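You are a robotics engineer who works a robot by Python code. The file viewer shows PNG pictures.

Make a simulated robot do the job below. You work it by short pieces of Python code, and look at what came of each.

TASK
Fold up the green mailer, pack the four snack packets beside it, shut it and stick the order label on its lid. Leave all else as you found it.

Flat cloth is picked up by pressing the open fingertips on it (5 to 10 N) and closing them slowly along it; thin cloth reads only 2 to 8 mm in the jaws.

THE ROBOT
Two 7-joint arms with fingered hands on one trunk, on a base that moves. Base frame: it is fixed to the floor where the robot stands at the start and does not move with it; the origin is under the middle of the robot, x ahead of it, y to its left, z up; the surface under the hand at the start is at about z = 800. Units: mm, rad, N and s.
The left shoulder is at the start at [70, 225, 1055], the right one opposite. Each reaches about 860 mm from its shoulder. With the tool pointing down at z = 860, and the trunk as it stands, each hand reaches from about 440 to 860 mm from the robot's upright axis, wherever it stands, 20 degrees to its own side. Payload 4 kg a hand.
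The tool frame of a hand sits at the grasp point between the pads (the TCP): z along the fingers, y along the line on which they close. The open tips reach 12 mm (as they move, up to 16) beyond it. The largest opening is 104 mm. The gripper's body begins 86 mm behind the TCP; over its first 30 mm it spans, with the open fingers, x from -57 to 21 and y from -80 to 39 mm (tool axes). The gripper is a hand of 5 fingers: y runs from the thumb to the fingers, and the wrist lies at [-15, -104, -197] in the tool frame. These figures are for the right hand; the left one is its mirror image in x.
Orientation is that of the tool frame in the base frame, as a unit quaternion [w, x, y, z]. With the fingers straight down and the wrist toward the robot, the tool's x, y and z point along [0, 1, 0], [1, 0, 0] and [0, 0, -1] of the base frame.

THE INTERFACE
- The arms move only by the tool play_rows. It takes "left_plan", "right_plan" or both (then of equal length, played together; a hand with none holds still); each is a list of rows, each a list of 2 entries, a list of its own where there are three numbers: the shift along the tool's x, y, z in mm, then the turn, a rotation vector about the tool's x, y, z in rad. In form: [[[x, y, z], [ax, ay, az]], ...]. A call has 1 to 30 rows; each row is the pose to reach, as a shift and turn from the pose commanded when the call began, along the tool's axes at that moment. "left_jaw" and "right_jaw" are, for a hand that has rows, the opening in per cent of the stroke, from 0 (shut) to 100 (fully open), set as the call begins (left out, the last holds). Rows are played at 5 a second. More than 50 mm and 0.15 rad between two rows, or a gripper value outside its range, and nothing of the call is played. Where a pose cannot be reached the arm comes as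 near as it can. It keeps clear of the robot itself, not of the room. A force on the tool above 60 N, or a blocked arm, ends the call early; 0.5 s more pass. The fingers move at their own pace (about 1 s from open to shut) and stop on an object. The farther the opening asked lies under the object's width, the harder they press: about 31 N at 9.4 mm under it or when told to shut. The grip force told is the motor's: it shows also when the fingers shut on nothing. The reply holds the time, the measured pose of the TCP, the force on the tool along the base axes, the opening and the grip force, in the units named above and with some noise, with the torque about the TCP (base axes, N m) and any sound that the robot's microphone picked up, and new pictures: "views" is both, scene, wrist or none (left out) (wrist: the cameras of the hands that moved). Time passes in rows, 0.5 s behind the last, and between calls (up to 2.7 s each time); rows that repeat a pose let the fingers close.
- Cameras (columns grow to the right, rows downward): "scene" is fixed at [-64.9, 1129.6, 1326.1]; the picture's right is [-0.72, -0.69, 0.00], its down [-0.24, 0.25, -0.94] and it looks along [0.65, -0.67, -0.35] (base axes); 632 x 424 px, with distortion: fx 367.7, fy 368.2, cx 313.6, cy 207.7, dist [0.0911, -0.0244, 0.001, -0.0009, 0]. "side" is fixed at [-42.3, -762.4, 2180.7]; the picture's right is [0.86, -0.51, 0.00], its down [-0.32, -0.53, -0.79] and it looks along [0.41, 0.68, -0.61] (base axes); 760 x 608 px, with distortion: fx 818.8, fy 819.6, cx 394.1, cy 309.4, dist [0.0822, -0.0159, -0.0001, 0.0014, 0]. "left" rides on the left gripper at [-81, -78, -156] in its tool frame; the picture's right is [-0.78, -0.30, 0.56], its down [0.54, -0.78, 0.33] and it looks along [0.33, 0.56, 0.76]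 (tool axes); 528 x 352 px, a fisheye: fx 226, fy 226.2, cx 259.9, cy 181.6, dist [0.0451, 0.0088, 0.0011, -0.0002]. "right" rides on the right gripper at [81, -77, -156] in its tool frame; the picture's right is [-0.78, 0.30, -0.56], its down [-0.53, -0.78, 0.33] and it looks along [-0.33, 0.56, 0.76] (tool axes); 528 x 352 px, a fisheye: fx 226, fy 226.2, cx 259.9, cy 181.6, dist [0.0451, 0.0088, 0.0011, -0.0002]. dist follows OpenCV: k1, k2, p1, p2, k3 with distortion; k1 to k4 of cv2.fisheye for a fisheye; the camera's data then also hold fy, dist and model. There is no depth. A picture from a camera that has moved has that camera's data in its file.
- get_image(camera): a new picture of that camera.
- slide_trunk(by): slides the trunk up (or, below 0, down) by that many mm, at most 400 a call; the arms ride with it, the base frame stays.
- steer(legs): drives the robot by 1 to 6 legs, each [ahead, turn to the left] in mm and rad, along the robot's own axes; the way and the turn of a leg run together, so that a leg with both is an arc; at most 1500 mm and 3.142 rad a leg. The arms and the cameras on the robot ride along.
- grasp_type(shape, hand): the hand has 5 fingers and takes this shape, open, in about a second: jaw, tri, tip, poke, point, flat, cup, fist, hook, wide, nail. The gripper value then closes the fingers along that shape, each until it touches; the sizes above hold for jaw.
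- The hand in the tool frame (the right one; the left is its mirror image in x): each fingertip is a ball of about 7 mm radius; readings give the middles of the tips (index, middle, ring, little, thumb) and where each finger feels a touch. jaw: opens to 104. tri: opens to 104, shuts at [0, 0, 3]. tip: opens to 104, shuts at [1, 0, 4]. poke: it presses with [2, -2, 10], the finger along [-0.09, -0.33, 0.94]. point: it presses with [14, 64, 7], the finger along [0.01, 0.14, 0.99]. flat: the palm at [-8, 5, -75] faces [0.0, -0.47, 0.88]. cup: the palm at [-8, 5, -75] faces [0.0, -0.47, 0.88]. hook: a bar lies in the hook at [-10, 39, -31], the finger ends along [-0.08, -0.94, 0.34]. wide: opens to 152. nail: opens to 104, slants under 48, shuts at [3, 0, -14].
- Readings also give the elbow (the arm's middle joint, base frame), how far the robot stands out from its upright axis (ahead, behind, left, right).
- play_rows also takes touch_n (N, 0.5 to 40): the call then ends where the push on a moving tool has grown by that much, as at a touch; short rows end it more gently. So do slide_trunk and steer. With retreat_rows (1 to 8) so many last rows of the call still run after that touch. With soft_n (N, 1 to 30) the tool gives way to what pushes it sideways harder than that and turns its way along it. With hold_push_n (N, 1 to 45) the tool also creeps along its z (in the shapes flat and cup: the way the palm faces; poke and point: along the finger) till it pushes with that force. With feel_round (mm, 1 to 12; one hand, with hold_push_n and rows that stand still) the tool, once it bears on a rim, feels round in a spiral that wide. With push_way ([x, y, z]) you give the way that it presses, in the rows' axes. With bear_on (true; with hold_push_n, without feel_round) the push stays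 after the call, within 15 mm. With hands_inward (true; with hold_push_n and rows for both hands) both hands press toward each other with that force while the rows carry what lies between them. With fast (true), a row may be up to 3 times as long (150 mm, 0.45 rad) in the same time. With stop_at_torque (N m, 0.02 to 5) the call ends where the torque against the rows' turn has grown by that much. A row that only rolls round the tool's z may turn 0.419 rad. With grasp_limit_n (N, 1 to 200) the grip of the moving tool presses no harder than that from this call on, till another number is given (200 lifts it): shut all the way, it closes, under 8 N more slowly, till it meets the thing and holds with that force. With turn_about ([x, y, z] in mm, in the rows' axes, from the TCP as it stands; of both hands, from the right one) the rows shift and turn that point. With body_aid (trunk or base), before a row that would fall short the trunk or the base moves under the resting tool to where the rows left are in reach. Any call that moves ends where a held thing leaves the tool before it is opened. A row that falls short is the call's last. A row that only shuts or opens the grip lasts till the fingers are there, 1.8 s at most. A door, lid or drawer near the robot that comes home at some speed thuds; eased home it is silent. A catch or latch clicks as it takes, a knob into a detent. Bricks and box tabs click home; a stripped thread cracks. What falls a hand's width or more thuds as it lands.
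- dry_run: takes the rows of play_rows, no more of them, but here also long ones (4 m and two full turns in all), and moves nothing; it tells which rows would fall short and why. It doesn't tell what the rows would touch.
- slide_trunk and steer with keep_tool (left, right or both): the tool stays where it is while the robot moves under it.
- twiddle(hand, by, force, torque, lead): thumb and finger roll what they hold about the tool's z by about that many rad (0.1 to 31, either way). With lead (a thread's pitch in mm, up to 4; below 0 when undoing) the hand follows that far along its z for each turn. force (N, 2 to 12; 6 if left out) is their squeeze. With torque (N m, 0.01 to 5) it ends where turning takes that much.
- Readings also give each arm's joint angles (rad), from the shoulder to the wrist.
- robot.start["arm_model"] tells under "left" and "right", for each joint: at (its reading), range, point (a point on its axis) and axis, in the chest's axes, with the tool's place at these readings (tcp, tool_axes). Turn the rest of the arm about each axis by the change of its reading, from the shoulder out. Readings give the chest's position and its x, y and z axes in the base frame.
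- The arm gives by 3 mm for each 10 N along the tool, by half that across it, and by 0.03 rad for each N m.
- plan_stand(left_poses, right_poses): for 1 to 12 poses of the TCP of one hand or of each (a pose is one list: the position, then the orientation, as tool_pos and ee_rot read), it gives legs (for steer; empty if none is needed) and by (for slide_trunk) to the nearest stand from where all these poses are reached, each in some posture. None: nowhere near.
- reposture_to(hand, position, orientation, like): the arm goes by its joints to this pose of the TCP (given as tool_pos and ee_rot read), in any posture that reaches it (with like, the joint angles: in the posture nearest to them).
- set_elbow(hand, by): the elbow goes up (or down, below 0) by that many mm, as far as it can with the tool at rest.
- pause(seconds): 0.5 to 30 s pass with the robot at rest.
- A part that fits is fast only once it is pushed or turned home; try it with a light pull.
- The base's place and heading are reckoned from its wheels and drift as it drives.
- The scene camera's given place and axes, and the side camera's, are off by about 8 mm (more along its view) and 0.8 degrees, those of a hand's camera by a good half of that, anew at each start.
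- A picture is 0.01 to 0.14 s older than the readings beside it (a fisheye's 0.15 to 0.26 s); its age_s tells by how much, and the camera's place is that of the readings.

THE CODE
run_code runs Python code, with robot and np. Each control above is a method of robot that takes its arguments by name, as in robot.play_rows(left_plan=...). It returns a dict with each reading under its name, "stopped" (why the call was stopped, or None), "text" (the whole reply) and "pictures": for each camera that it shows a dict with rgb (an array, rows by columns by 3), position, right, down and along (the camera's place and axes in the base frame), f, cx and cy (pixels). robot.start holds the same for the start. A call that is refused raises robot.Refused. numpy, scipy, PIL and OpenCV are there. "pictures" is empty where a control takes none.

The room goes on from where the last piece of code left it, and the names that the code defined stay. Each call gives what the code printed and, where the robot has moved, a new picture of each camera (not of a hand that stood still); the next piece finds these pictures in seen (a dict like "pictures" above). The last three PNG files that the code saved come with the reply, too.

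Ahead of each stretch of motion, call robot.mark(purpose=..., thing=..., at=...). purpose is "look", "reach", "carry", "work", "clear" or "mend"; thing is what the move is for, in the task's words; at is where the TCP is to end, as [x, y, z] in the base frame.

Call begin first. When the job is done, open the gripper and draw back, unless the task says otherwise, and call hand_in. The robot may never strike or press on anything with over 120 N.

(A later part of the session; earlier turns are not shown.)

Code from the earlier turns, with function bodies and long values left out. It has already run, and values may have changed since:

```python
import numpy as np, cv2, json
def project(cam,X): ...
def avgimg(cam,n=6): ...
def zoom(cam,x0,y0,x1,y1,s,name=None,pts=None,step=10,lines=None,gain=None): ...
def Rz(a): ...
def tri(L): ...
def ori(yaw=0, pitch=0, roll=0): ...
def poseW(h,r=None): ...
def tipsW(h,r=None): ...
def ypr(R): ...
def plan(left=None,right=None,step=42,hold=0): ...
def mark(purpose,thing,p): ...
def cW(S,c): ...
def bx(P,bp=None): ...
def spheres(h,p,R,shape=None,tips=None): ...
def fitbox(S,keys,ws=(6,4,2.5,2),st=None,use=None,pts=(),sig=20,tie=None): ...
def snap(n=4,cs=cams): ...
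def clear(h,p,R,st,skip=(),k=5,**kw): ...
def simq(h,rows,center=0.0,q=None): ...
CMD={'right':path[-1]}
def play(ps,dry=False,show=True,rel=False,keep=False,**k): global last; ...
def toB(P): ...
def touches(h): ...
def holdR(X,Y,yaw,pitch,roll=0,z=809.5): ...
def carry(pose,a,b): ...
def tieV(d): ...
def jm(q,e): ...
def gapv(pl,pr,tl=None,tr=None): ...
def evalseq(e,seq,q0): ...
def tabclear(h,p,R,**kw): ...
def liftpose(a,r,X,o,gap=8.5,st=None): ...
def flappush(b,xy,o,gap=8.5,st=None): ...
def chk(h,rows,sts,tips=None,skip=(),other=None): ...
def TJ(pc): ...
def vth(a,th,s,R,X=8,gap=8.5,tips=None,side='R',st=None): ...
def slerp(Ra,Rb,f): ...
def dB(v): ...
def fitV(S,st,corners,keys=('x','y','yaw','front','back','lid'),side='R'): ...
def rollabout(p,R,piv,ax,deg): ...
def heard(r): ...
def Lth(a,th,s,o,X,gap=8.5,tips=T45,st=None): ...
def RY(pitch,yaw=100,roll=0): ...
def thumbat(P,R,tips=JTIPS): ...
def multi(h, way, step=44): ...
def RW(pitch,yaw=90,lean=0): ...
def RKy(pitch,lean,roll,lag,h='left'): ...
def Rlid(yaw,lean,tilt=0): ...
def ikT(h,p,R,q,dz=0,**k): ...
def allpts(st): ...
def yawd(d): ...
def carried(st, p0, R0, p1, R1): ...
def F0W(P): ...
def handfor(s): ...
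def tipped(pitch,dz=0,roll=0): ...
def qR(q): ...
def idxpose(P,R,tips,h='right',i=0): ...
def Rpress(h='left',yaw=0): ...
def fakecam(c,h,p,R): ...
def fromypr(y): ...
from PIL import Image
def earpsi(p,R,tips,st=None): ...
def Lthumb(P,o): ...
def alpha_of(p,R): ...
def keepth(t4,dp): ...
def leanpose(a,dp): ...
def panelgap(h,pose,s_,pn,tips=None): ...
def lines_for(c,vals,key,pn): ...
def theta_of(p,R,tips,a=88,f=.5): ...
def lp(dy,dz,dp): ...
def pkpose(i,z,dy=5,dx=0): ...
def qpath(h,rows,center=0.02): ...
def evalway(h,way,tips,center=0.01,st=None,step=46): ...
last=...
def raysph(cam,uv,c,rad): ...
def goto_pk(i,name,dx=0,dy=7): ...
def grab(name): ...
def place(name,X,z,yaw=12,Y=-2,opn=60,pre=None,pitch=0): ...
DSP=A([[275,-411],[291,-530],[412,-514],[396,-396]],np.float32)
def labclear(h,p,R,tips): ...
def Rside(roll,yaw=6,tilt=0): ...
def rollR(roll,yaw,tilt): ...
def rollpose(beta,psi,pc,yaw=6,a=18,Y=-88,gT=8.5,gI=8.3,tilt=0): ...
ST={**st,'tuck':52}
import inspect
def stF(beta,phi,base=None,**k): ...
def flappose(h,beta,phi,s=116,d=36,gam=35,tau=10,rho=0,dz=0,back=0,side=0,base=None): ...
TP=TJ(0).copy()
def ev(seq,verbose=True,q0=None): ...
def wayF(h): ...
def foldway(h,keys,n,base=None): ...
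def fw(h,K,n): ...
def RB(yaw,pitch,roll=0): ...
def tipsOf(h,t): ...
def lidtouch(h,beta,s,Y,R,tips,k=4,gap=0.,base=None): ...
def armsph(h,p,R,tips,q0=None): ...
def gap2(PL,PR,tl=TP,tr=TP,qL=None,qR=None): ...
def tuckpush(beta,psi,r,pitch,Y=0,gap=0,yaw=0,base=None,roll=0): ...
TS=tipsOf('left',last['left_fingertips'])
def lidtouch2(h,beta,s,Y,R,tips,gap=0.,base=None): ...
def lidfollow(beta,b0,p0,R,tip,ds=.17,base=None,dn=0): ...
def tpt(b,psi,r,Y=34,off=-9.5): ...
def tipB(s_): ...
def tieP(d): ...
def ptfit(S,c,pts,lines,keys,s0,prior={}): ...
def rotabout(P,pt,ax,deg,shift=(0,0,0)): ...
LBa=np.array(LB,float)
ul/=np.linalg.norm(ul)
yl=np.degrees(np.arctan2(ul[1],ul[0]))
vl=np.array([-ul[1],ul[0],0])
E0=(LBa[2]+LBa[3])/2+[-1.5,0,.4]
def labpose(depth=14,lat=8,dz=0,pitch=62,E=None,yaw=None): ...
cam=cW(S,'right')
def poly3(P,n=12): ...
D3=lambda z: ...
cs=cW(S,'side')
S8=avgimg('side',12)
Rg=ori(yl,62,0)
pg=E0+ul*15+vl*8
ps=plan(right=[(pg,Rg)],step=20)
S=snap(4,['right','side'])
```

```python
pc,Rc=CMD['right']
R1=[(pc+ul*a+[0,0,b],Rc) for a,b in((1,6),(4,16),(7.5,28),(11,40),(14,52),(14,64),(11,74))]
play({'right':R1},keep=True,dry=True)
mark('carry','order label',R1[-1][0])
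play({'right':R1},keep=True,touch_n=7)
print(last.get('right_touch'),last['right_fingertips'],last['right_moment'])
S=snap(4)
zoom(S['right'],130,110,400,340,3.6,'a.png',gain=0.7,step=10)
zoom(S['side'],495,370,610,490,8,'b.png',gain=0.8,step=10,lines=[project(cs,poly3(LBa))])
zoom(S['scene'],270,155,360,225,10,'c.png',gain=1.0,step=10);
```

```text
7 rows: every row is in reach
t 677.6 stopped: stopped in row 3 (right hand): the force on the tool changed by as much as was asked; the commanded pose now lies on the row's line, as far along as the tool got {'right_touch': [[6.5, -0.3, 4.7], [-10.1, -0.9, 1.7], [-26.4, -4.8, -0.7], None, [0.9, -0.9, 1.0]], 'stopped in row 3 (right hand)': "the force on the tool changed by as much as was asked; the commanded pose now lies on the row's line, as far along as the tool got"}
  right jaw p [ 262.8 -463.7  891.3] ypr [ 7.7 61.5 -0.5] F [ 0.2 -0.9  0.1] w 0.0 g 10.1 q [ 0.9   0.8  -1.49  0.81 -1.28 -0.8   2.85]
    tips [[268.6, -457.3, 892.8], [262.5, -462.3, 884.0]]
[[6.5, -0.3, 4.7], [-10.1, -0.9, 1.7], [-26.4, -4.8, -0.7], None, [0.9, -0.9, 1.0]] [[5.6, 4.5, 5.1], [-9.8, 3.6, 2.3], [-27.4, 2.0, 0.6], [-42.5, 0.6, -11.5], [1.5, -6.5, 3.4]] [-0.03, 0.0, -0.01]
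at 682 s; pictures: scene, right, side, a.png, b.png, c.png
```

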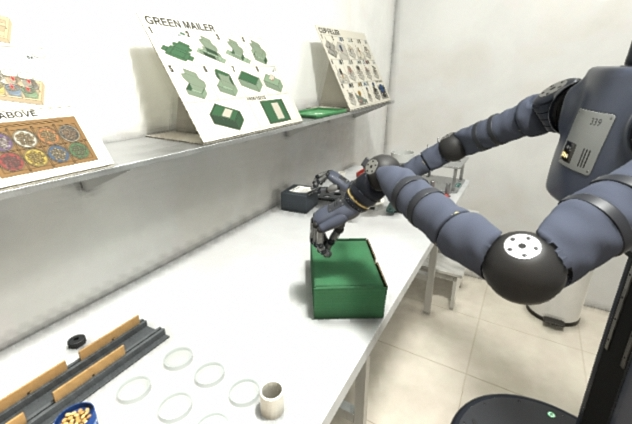

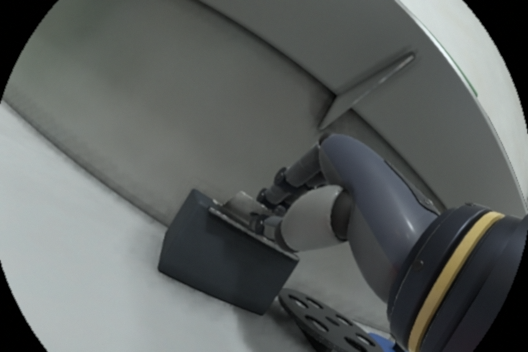

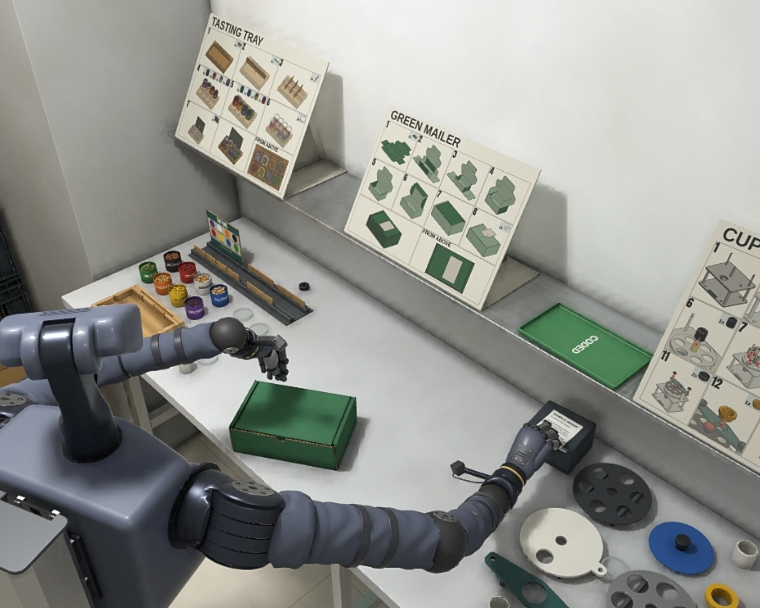

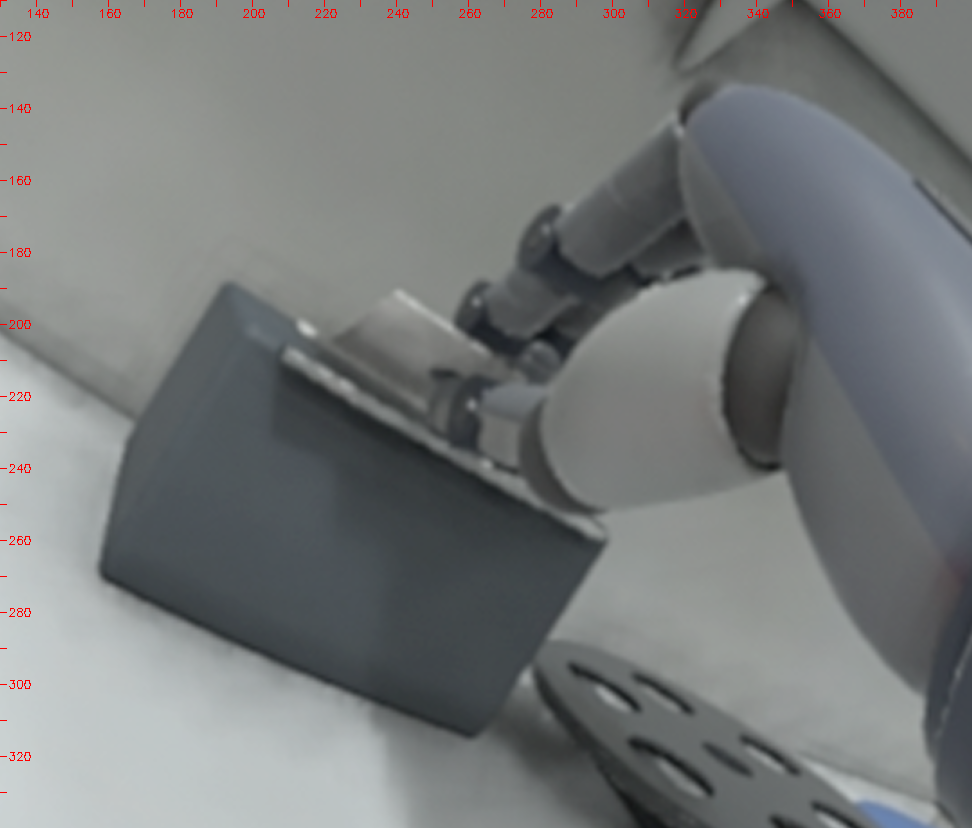

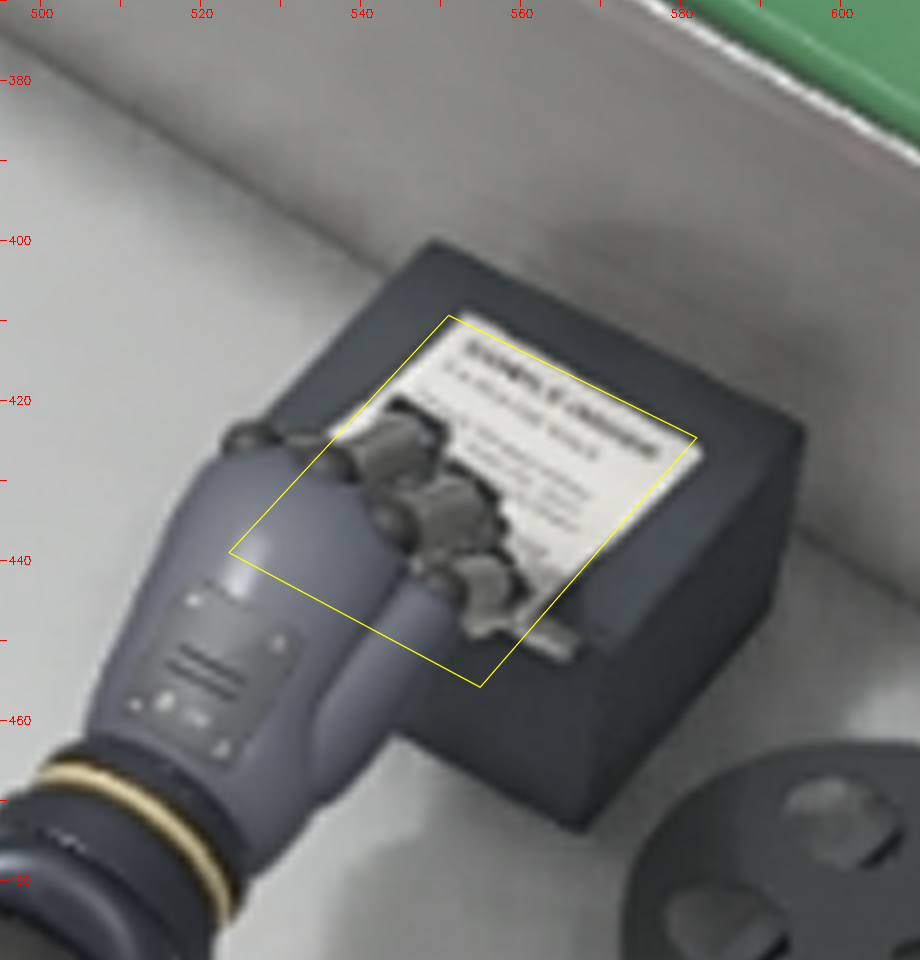

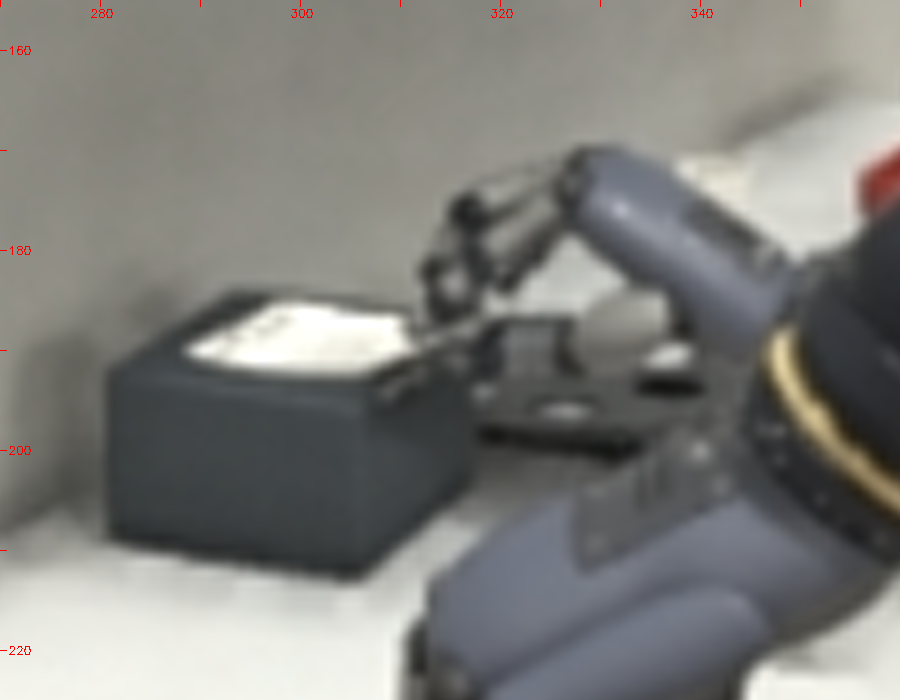

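```python
pR,RR4=poseW('right')
way=[(pR+ul*3+[0,0,32],ori(yl,64,0)),(pR+ul*-14+[0,0,76],ori(yl+1,76,0))]
ps=plan(right=way,step=24)
print([(q.round(2),round(e,1)) for q,e,p in simq('right',ps['right'],center=.01)][-1],[tabclear('right',p,R)[0] for p,R in ps['right']])
play(ps,rel=True,dry=True)
play(ps,rel=True,touch_n=7)
print(last.get('right_touch'),last['right_fingertips'],last['right_moment'])
S=snap(4)
zoom(S['right'],130,110,400,340,3.6,'a.png',gain=0.7,step=10)
zoom(S['side'],495,360,610,480,8,'b.png',gain=0.8,step=10,lines=[project(cs,poly3(LBa))])
zoom(S['scene'],270,145,360,215,10,'c.png',gain=1.0,step=10);
```

```text
(array([ 0.87,  0.87, -1.39,  0.94, -1.4 , -1.  ,  2.84]), np.float64(0.0)) [54, 68, 75, 74, 69, 66]
6 rows: every row is in reach
t 687.6 stopped: None {'right_touch': [[4.9, -1.2, 3.9], [-11.0, 0.1, 1.7], None, None, [0.2, -0.6, 3.4]]}
  right jaw p [ 248.8 -466.8  966.6] ypr [ 7.9 76.7 -0.2] F [-0.5 -0.3  0.6] w 0.0 g 10.0 q [ 0.88  0.87 -1.44  0.94 -1.37 -1.03  2.84]
    tips [[254.0, -460.4, 969.8], [250.2, -467.5, 960.3]]
[[4.9, -1.2, 3.9], [-11.0, 0.1, 1.7], None, None, [0.2, -0.6, 3.4]] [[5.6, 4.5, 5.1], [-11.0, 6.0, 2.5], [-26.7, 1.2, -0.4], [-42.5, 0.6, -11.5], [-0.9, -5.8, 2.7]] [-0.02, 0.02, 0.02]
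at 692 s; pictures: scene, right, side, a.png, b.png, c.png
```

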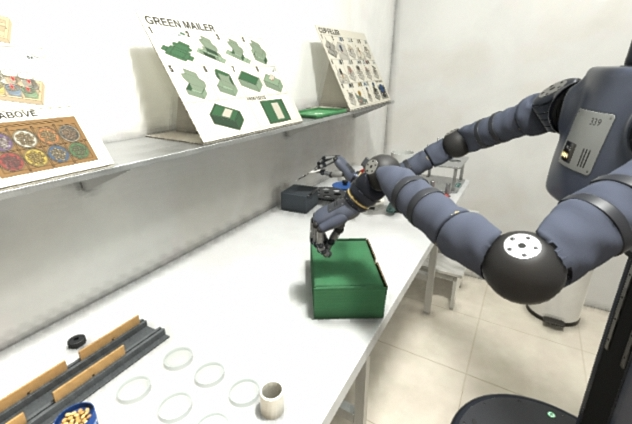

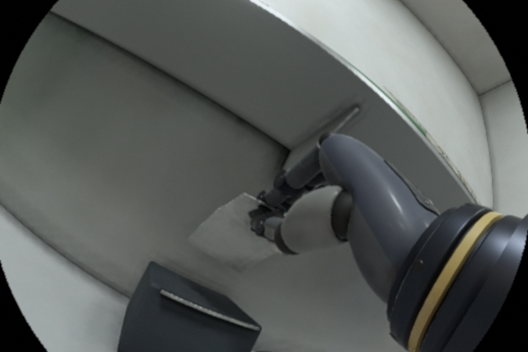

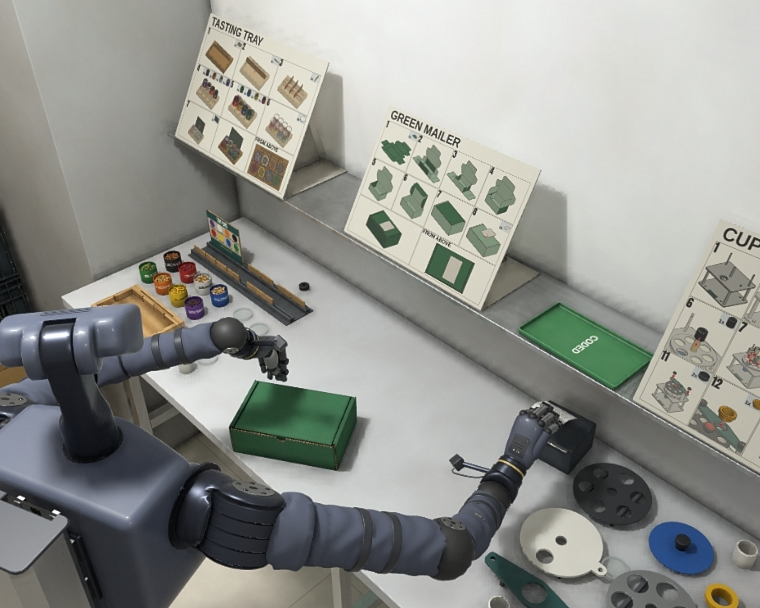

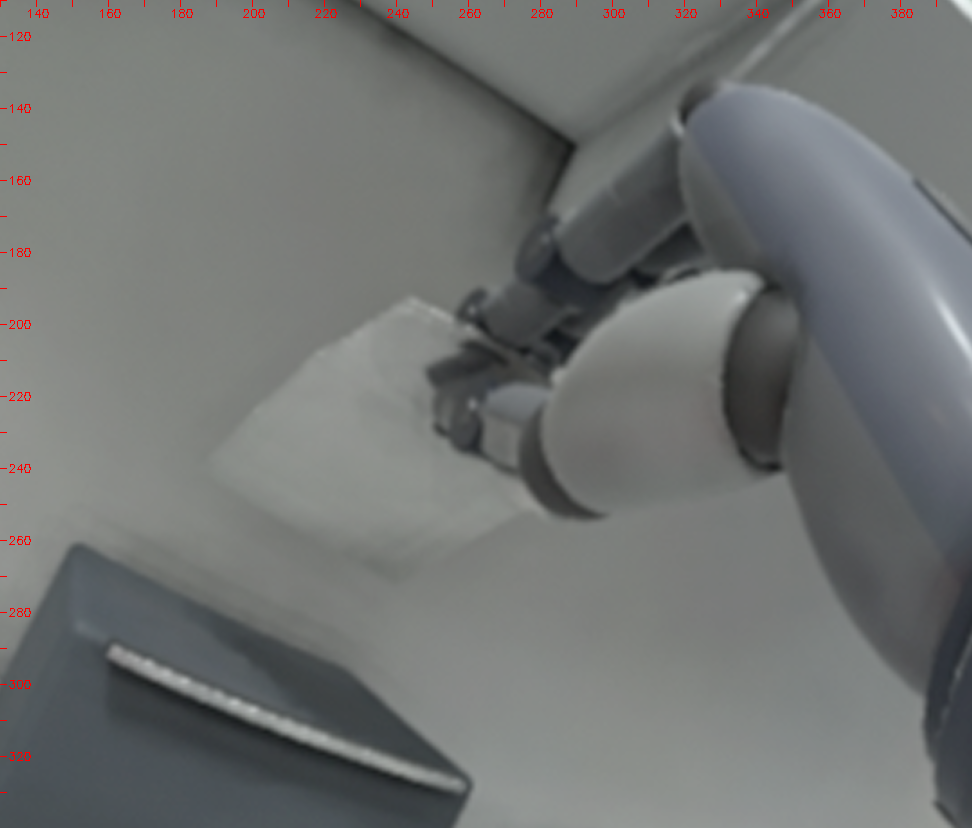

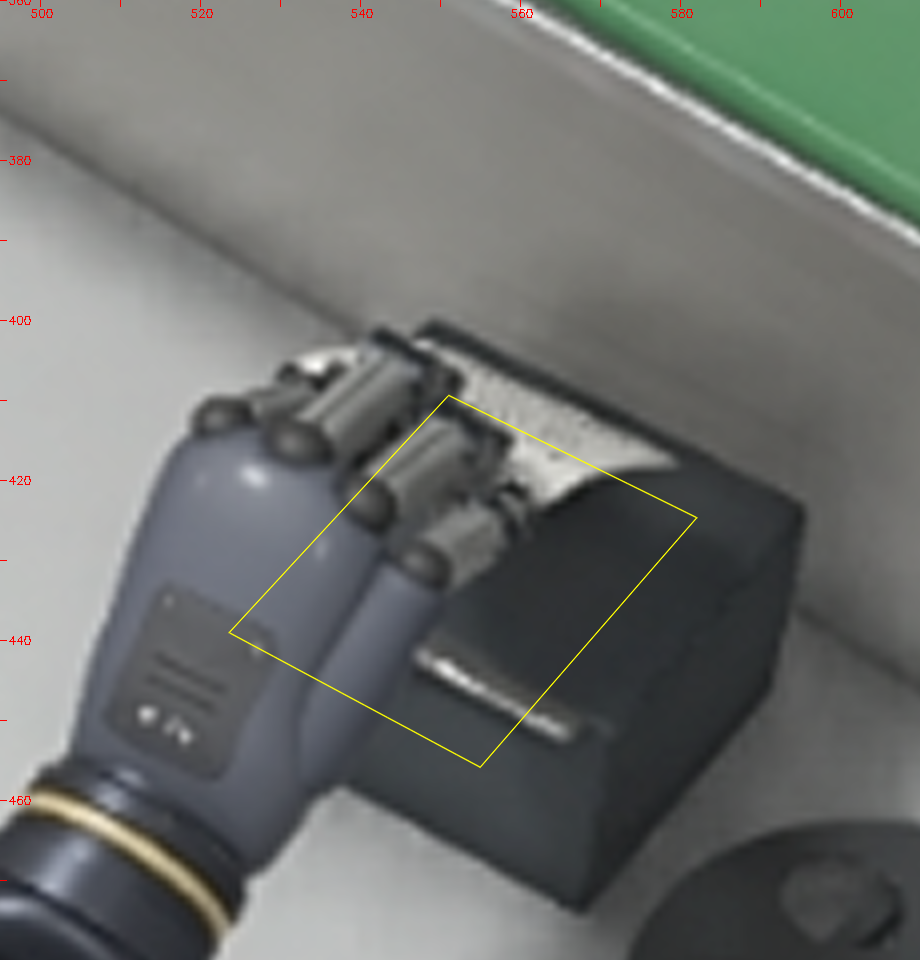

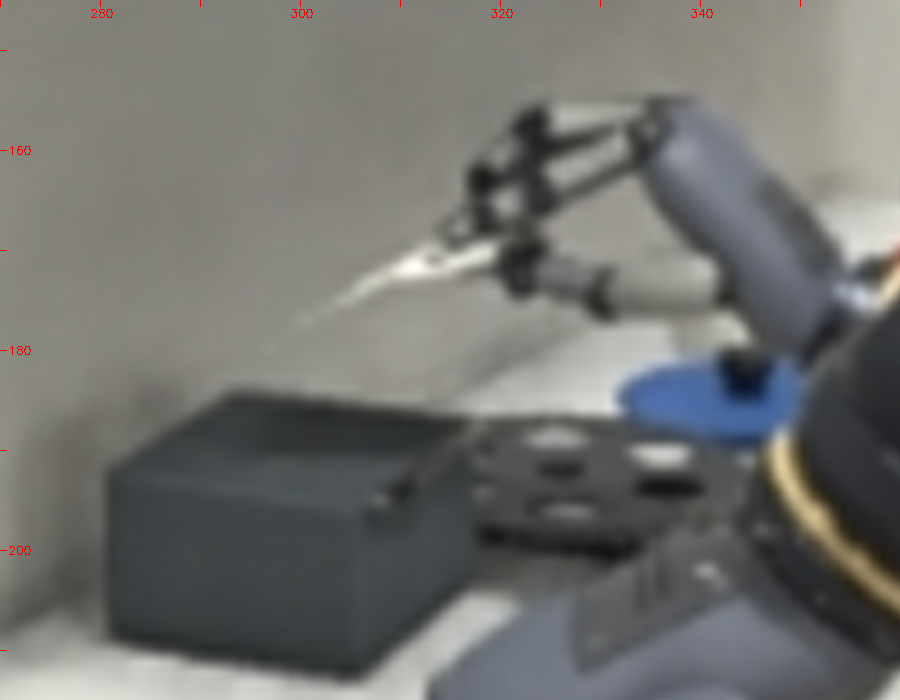

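```python
S=snap(10,['right','side','scene'])
im=S['right'];zoom(im,170,175,300,290,7,'a.png',gain=1.0,step=10)
a=np.asarray(Image.open('a.png')).astype(float);a=np.clip((a-95)*4,0,255).astype(np.uint8);Image.fromarray(a).save('a.png')
cr,cs,cc=cW(S,'right'),cW(S,'side'),cW(S,'scene')
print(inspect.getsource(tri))
FR=tri([cr,cs],[(241,272),(580,417.7)]);print(FR)
FL=tri([cr,cs],[(188,238),(547,402.3)]);print(FL)
NL=tri([cr,cs],[(244,192.5),(531,405)]);print(NL)
```

```text
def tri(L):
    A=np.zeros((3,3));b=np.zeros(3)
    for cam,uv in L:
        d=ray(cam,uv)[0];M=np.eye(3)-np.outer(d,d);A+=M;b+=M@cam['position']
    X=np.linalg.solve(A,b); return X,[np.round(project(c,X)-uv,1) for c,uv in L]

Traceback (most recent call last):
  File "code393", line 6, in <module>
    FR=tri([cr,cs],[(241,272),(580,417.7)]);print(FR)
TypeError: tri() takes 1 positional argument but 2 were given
at 701 s; pictures: a.png
```

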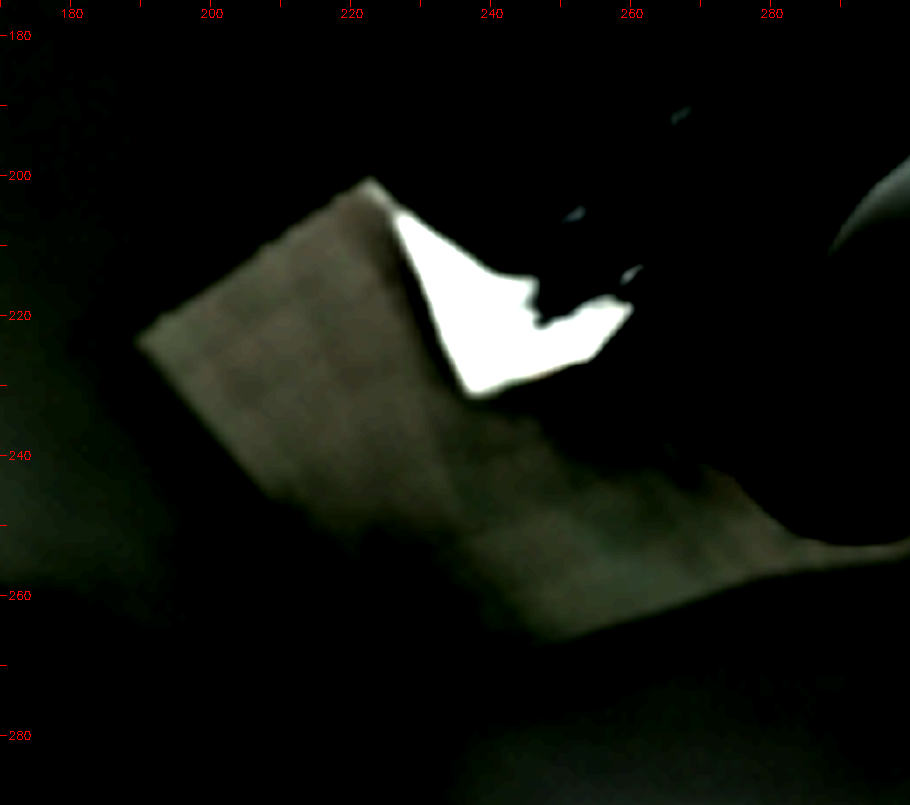

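```python
S=snap(2,['right','side','scene'])
zoom(S['right'],170,160,320,300,6,'a.png',gain=0.9,step=10)
zoom(S['side'],505,385,600,465,10,'b.png',gain=0.8,step=10)
zoom(S['scene'],285,145,350,195,14,'c.png',gain=1.0,step=10);
```

```text
at 704 s; pictures: a.png, b.png, c.png
```

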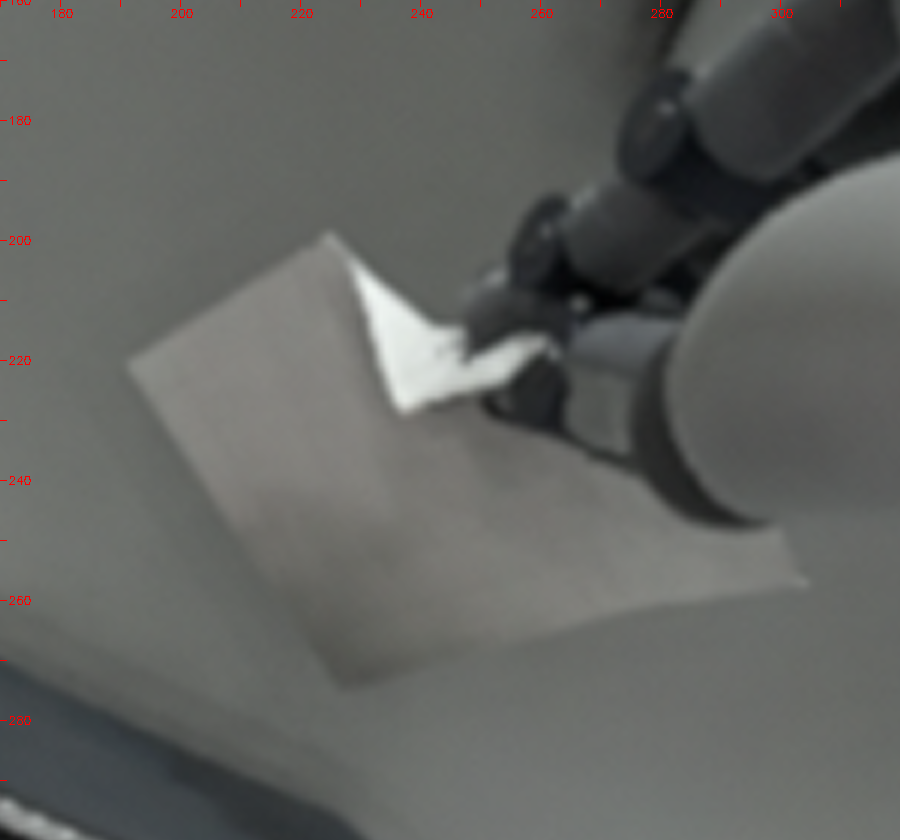

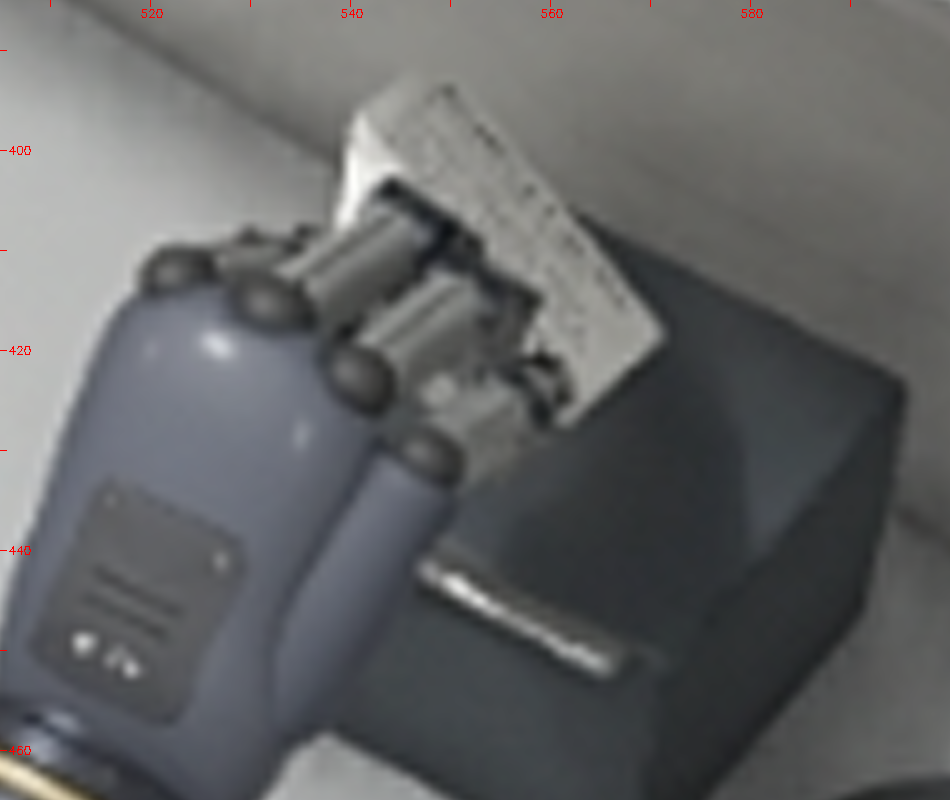

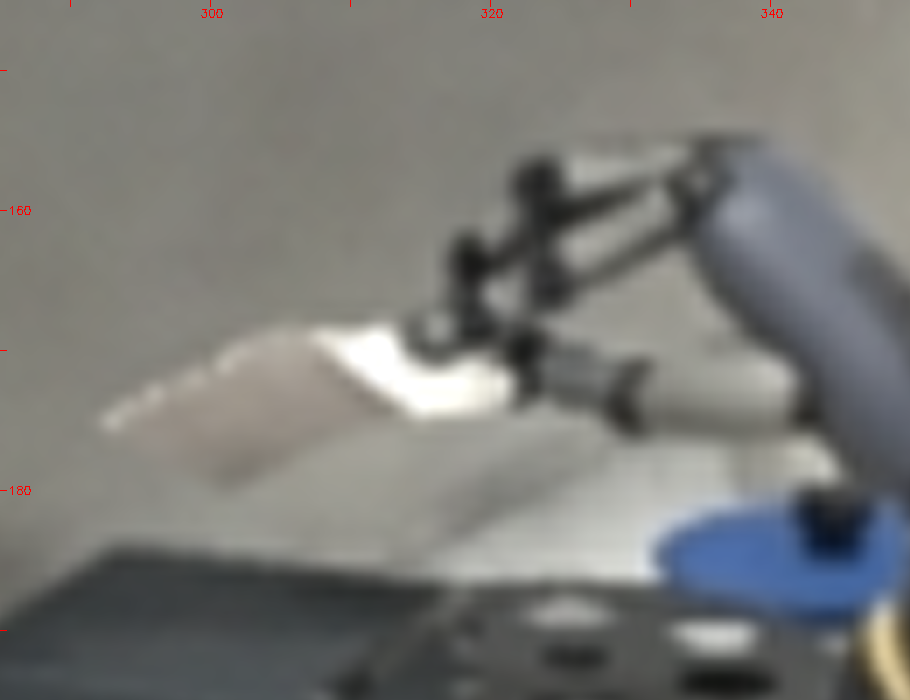

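```python
cr,cs,cc=cW(S,'right'),cW(S,'side'),cW(S,'scene')
pR,RR5=poseW('right');Ry=Rz(np.radians(ypr(RR5)[0]))
for n,L in dict(FL=[(cr,(191,220.5)),(cs,(549.5,393.5)),(cc,(292.5,175.5))],FR=[(cr,(227,275)),(cs,(571.5,418.5)),(cc,(301,179.8))],ridge=[(cr,(224.5,198.5)),(cs,(541,396.5)),(cc,(305,168.3))],NL=[(cr,(237,229)),(cc,(314.5,174.6))]).items():
    X,res=tri(L);print(n,X.round(1),((X-pR)@Ry).round(1),res)
print(S['right'].get('age_s'),robot.start.keys() if 0 else '')
```

```text
FL [ 336.8 -423.7  940.7] [ 93.1  30.5 -25.9] [array([0.7, 2.4]), array([-0.8, -1. ]), array([ 0.1, -0.1])]
FR [ 339.  -488.9  905.8] [ 86.3 -34.3 -60.8] [array([-1.1, -0.8]), array([0.5, 0.4]), array([0.2, 0. ])]
ridge [ 287.4 -437.3  972.4] [42.4 23.9  5.8] [array([-1.8,  1.3]), array([ 0.2, -0.6]), array([ 0.5, -0.2])]
NL [ 259.  -456.5  948.1] [ 11.5   8.7 -18.5] [array([-1.6,  1.2]), array([ 0.2, -0.4])]
0.243
at 704 s; pictures: none, as the robot has not moved
```

```python
LW=dict(FL=[336.8,-423.7,940.7],FR=[339.,-488.9,905.8],ridge=[287.4,-437.3,972.4],NL=[259.,-456.5,948.1])
LT={k:(np.array(v)-pR)@RR5 for k,v in LW.items()}
def labelpose(LT,hz,drop,Xf=63,Yc=-19):
    # far edge level along Y_b at height hz over the lid; the pinch 'drop' mm higher than it
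    e=LT['FL']-LT['FR'];e/=np.linalg.norm(e);m=(LT['FL']+LT['FR'])/2;f=m-e*(m@e);Lf=np.linalg.norm(f);f/=Lf
    a=np.arcsin(drop/Lf);F=dB([np.cos(a),0,-np.sin(a)]);E=dB([0,1,0])
    R=np.c_[F,E,np.cross(F,E)]@np.c_[f,e,np.cross(f,e)].T
    return bx([Xf,Yc,879.5+hz])-R@m,R
Ph=labelpose(LT,16,44);print(toB(Ph[0]),ypr(Ph[1]),{k:toB(Ph[0]+Ph[1]@v).round(0) for k,v in LT.items()})
way=[(pR+[-75,35,8],slerp(RR5,Ph[1],.12)),(Ph[0]+dB([-8,-150,32]),slerp(RR5,Ph[1],.8)),(Ph[0]+dB([0,-35,12]),Ph[1]),Ph]
rowsR=plan(right=way,step=40)['right'];qs=simq('right',rowsR,center=.01)
pL,RLm=poseW('left');PLw=(bx([66,66,944]),RLm)
for (p,R),(q,e,pts) in zip(rowsR,qs):
    lab=np.array([p+R@v for v in LT.values()]);n,P,r=spheres('left',*PLw)
    print(p.round(0),q.round(2),round(e,1),clear('right',p,R,ST,k=1),tabclear('right',p,R)[0],'label z',lab[:,2].min().round(),'to left',(np.linalg.norm(lab[:,None]-P[None],axis=2)-r).min().round(),gap2(PLw,(p,R),TS,TP,None,q)[:3])
```

```text
[-25.33  -5.14 939.5 ] [ 94.09  57.22 -59.66] {'FL': array([ 63.,  18., 896.]), 'FR': array([ 63., -56., 896.]), 'ridge': array([ 14.,  22., 930.]), 'NL': array([-15.,  -5., 918.])}
[ 231. -460.  969.] [ 0.86  0.92 -1.42  1.05 -1.36 -1.05  2.78] 0.0 cam/outR 235 65 label z 909.0 to left 538.0 (398, 'cam', 'cam')
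[ 201. -448.  973.] [ 0.82  0.99 -1.41  1.22 -1.34 -1.09  2.68] 0.0 cam/outR 217 69 label z 913.0 to left 509.0 (383, 'cam', 'cam')
[ 169. -428.  975.] [ 0.78  1.04 -1.41  1.37 -1.34 -1.12  2.58] 0.0 cam/outR 197 71 label z 917.0 to left 472.0 (367, 'cam', 'cam')
[ 140. -403.  975.] [ 0.75  1.06 -1.41  1.48 -1.36 -1.14  2.5 ] 0.0 cam/outR 176 71 label z 918.0 to left 435.0 (351, 'cam', 'cam')
[ 114. -375.  974.] [ 0.74  1.07 -1.42  1.57 -1.38 -1.15  2.41] 0.0 cam/outR 158 72 label z 920.0 to left 397.0 (336, 'cam', 'cam')
[  90. -345.  974.] [ 0.73  1.06 -1.43  1.65 -1.4  -1.15  2.32] 0.0 cam/outR 142 74 label z 921.0 to left 360.0 (321, 'cam', 'cam')
[  68. -313.  974.] [ 0.72  1.03 -1.44  1.71 -1.42 -1.13  2.24] 0.0 cam/outR 128 75 label z 922.0 to left 324.0 (294, 'cam', 'f0')
[  48. -281.  973.] [ 0.72  1.   -1.44  1.75 -1.43 -1.1   2.15] 0.0 cam/outR 118 78 label z 923.0 to left 288.0 (262, 'cam', 'f0')
[  29. -248.  973.] [ 0.72  0.96 -1.45  1.79 -1.43 -1.07  2.06] 0.0 cam/outR 112 80 label z 924.0 to left 255.0 (230, 'cam', 'f0')
[   9. -215.  972.] [ 0.72  0.91 -1.46  1.82 -1.43 -1.04  1.96] 0.0 th/outR 105 83 label z 925.0 to left 224.0 (199, 'cam', 'f0')
[ -10. -182.  972.] [ 0.73  0.85 -1.46  1.84 -1.41 -1.01  1.87] 0.0 th/outR 84 85 label z 925.0 to left 195.0 (169, 'cam', 'f0')
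[ -29. -149.  969.] [ 0.73  0.79 -1.47  1.84 -1.39 -0.97  1.78] 0.0 th/outR 71 84 label z 923.0 to left 155.0 (144, 'cam', 'f0')
[ -45. -115.  962.] [ 0.74  0.72 -1.48  1.82 -1.38 -0.93  1.71] 0.0 th/front 66 80 label z 917.0 to left 117.0 (126, 'cam', 'f0')
[-62. -82. 953.] [ 0.73  0.63 -1.49  1.78 -1.37 -0.92  1.64] 0.0 th/front 58 79 label z 909.0 to left 82.0 (111, 'cam', 'f2')
[-76. -58. 945.] [ 0.71  0.55 -1.49  1.74 -1.37 -0.94  1.6 ] 0.0 th/front 49 74 label z 901.0 to left 61.0 (99, 'tip0', 'tip0')
[-84. -46. 940.] [ 0.7   0.51 -1.49  1.72 -1.37 -0.95  1.59] 0.0 th/front 44 71 label z 896.0 to left 54.0 (91, 'th', 'tip0')
at 704 s; pictures: none, as the robot has not moved
```

```python
PLw=(bx([64,62,940]),RB(-5,0,-7))
rl=plan(left=[PLw],step=10)['left'];rowsL=rl+[rl[-1]]*(len(rowsR)-len(rl))
mark('carry','order label',Ph[0])
play({'left':rowsL,'right':rowsR},rel=True,left_jaw=6,grasp_limit_n=5)
print(last.get('right_touch'),last['right_fingertips'])
S=snap(1)
zoom(S['right'],150,140,340,330,5,'a.png',gain=0.9,step=10)
zoom(S['left'],240,130,480,352,4,'b.png',gain=0.9,step=10)
zoom(S['side'],230,360,370,470,7,'c.png',gain=1.0,step=10);
```

```text
t 708.4 stopped: None {'right_touch': [[5.4, -0.3, 3.6], [-7.9, -2.0, 3.0], None, None, [0.5, -1.5, 3.0]]}
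  left jaw p [-41.8  56.6 938.8] ypr [26.5 -0.  -6.8] F [ 0.4 -0.2 -0.1] w 6.3 g 0.1 q [ 1.07  0.47 -1.12  1.57  0.61 -1.34  1.1 ]
    tips [[-30.0, 55.3, 935.5], [-51.8, 51.1, 935.6]]
  right jaw p [-86.4 -46.1 941.8] ypr [ 93.8  57.5 -59. ] F [-0.4 -0.8  0.2] w 0.0 g 3.2 q [ 0.79  0.52 -1.62  1.73 -1.31 -1.03  1.61]
    tips [[-86.4, -39.2, 938.7], [-83.8, -47.2, 937.0]]
[[5.4, -0.3, 3.6], [-7.9, -2.0, 3.0], None, None, [0.5, -1.5, 3.0]] [[6.2, 1.1, 4.2], [-11.4, 2.9, 2.7], [-27.1, 4.3, -0.5], [-42.5, 0.6, -11.5], [0.0, -4.7, 2.9]]
at 708 s; pictures: scene, right, left, side, a.png, b.png, c.png
```

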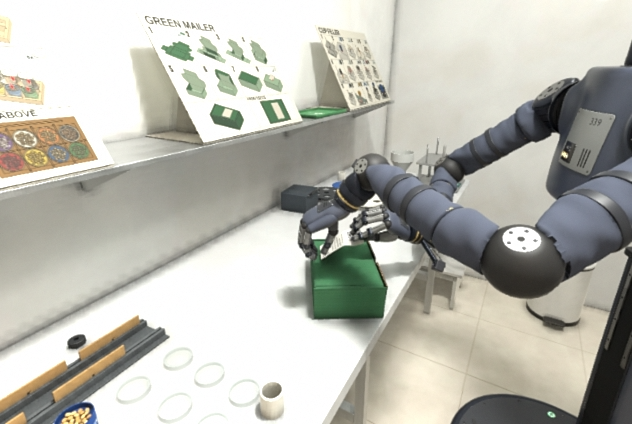

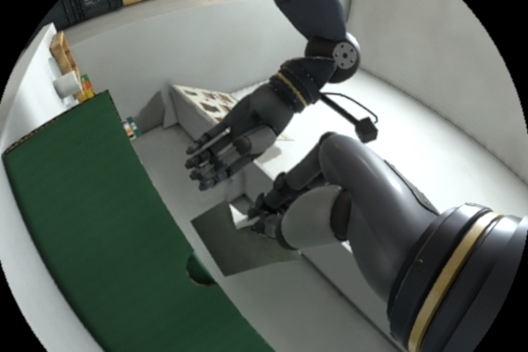

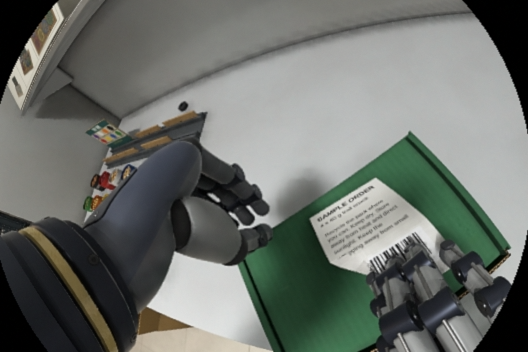

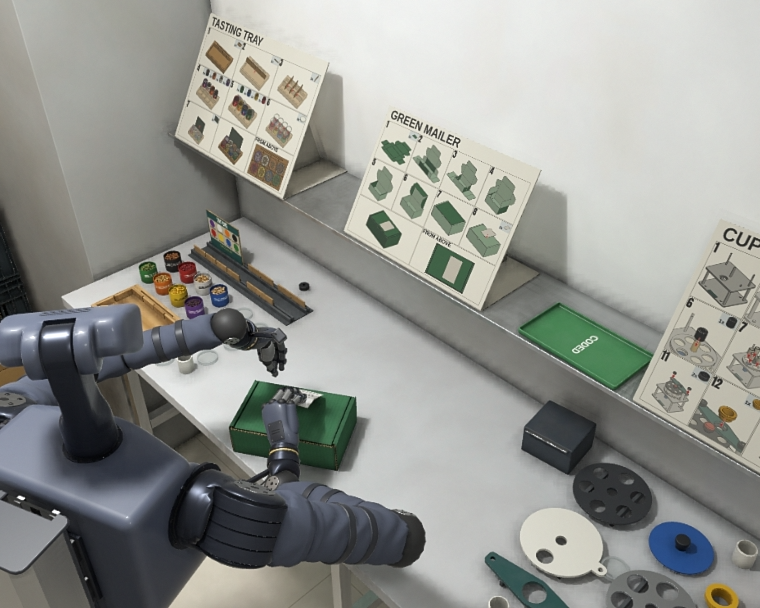

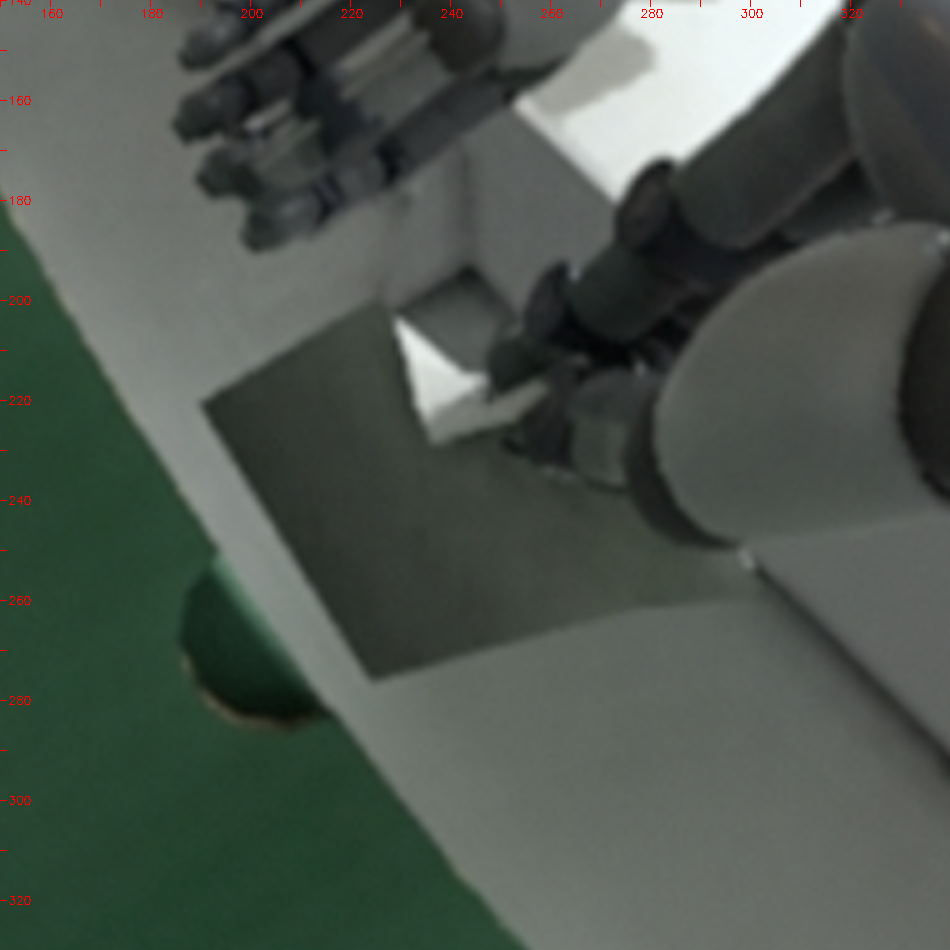

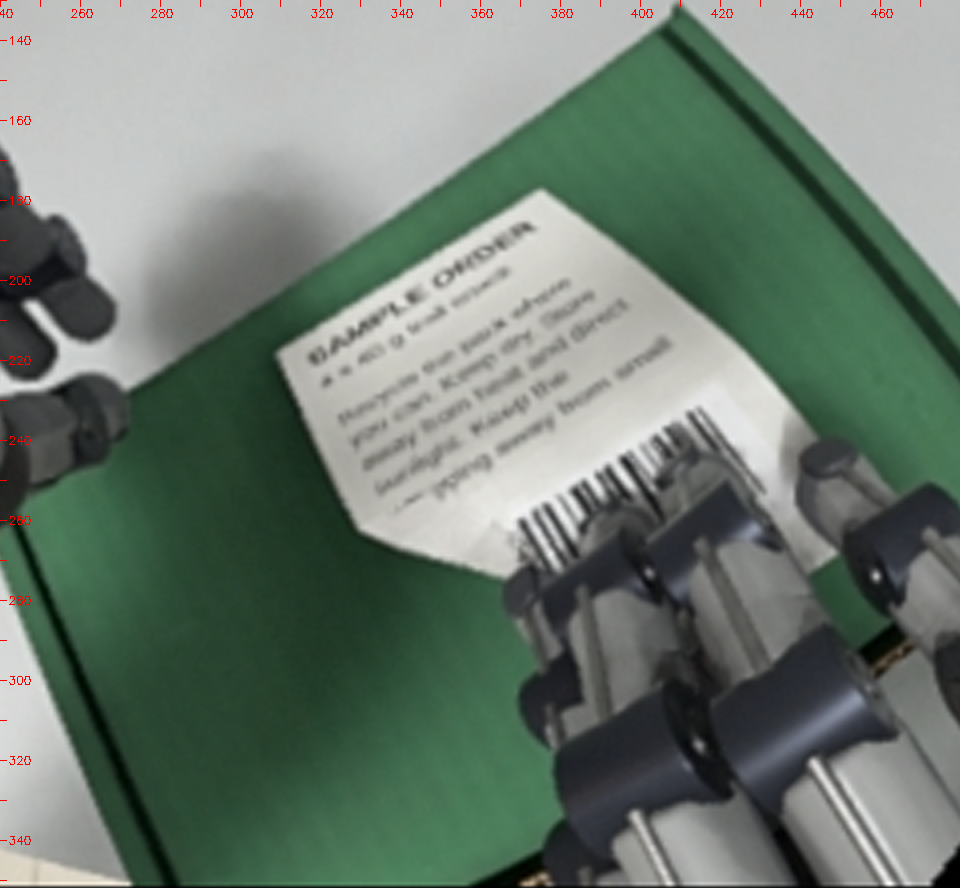

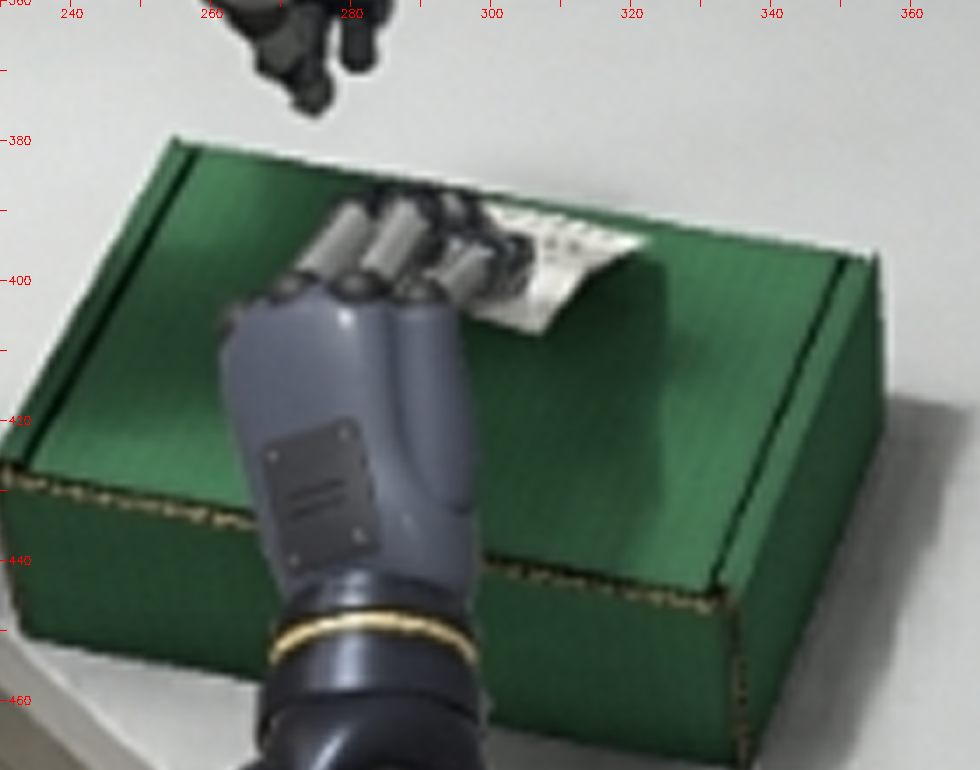

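```python
cr,cs,cc,cl=cW(S,'right'),cW(S,'side'),cW(S,'scene'),cW(S,'left')
st=fitbox(S,['x','y','yaw'],st=ST,ws=(3,2),use=['side','scene']);stl=fitbox(S,['x','y','yaw'],st=ST,ws=(3,2),use=['left'])
pR,RR6=poseW('right');LW2={}
for n,L in dict(FL=[(cr,(190,221)),(cl,(309,218.3))],FR=[(cr,(224.5,276)),(cl,(375.3,177)),(cs,(322.5,394.3))],ridge=[(cr,(225.5,199.5)),(cl,(329,262))],NR=[(cr,(305,259)),(cs,(306.5,407.8))]).items():
    X,res=tri(L);LW2[n]=X;print(n,toB(X).round(1),res)
print('pred',{k:toB(pR+RR6@v).round(0) for k,v in LT.items()},toB(pR))
print('corner',project(cl,bx([78.5,-122,882])),project(cs,bx([78.5,-122,882])),project(cs,bx([78.5,122,882])))
```

```text
{'x': -64.1, 'y': -29.4, 'yaw': 32.0} med res 0.42
  edges {'base': 79, 'front': 52, 'back': 50, 'lid': 29, 'earFL': 17, 'outL': 64, 'topL': 18, 'earFR': 2, 'earBR': 16, 'outR': 33, 'topR': 5, 'earBL': 9, 'flapR': 1, 'inR': 4}
{'x': -69.4, 'y': -30.1, 'yaw': 32.8} med res 0.23
  edges {'front': 3, 'back': 4, 'lid': 4, 'outL': 12, 'topL': 13, 'outR': 20, 'topR': 18}
FL [ 55.4  25.9 896.4] [array([-0.1, -0.2]), array([ 0.2, -0.1])]
FR [ 54.4 -50.7 893.3] [array([0.1, 0.8]), array([-0.1, -0.6]), array([-0.5,  0. ])]
ridge [  3.6  25.5 932.5] [array([-0.1, -0. ]), array([ 0., -0.])]
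NR [-46.4 -51.5 947.9] [array([0.2, 1.3]), array([-0.4, -0.3])]
pred {'FL': array([ 61.,  20., 898.]), 'FR': array([ 61., -54., 897.]), 'ridge': array([ 12.,  24., 933.]), 'NL': array([-17.,  -4., 921.])} [-27.31  -3.96 941.8 ]
corner [411.03 128.66] [355.3  396.15] [255.08 378.5 ]
at 708 s; pictures: none, as the robot has not moved
```

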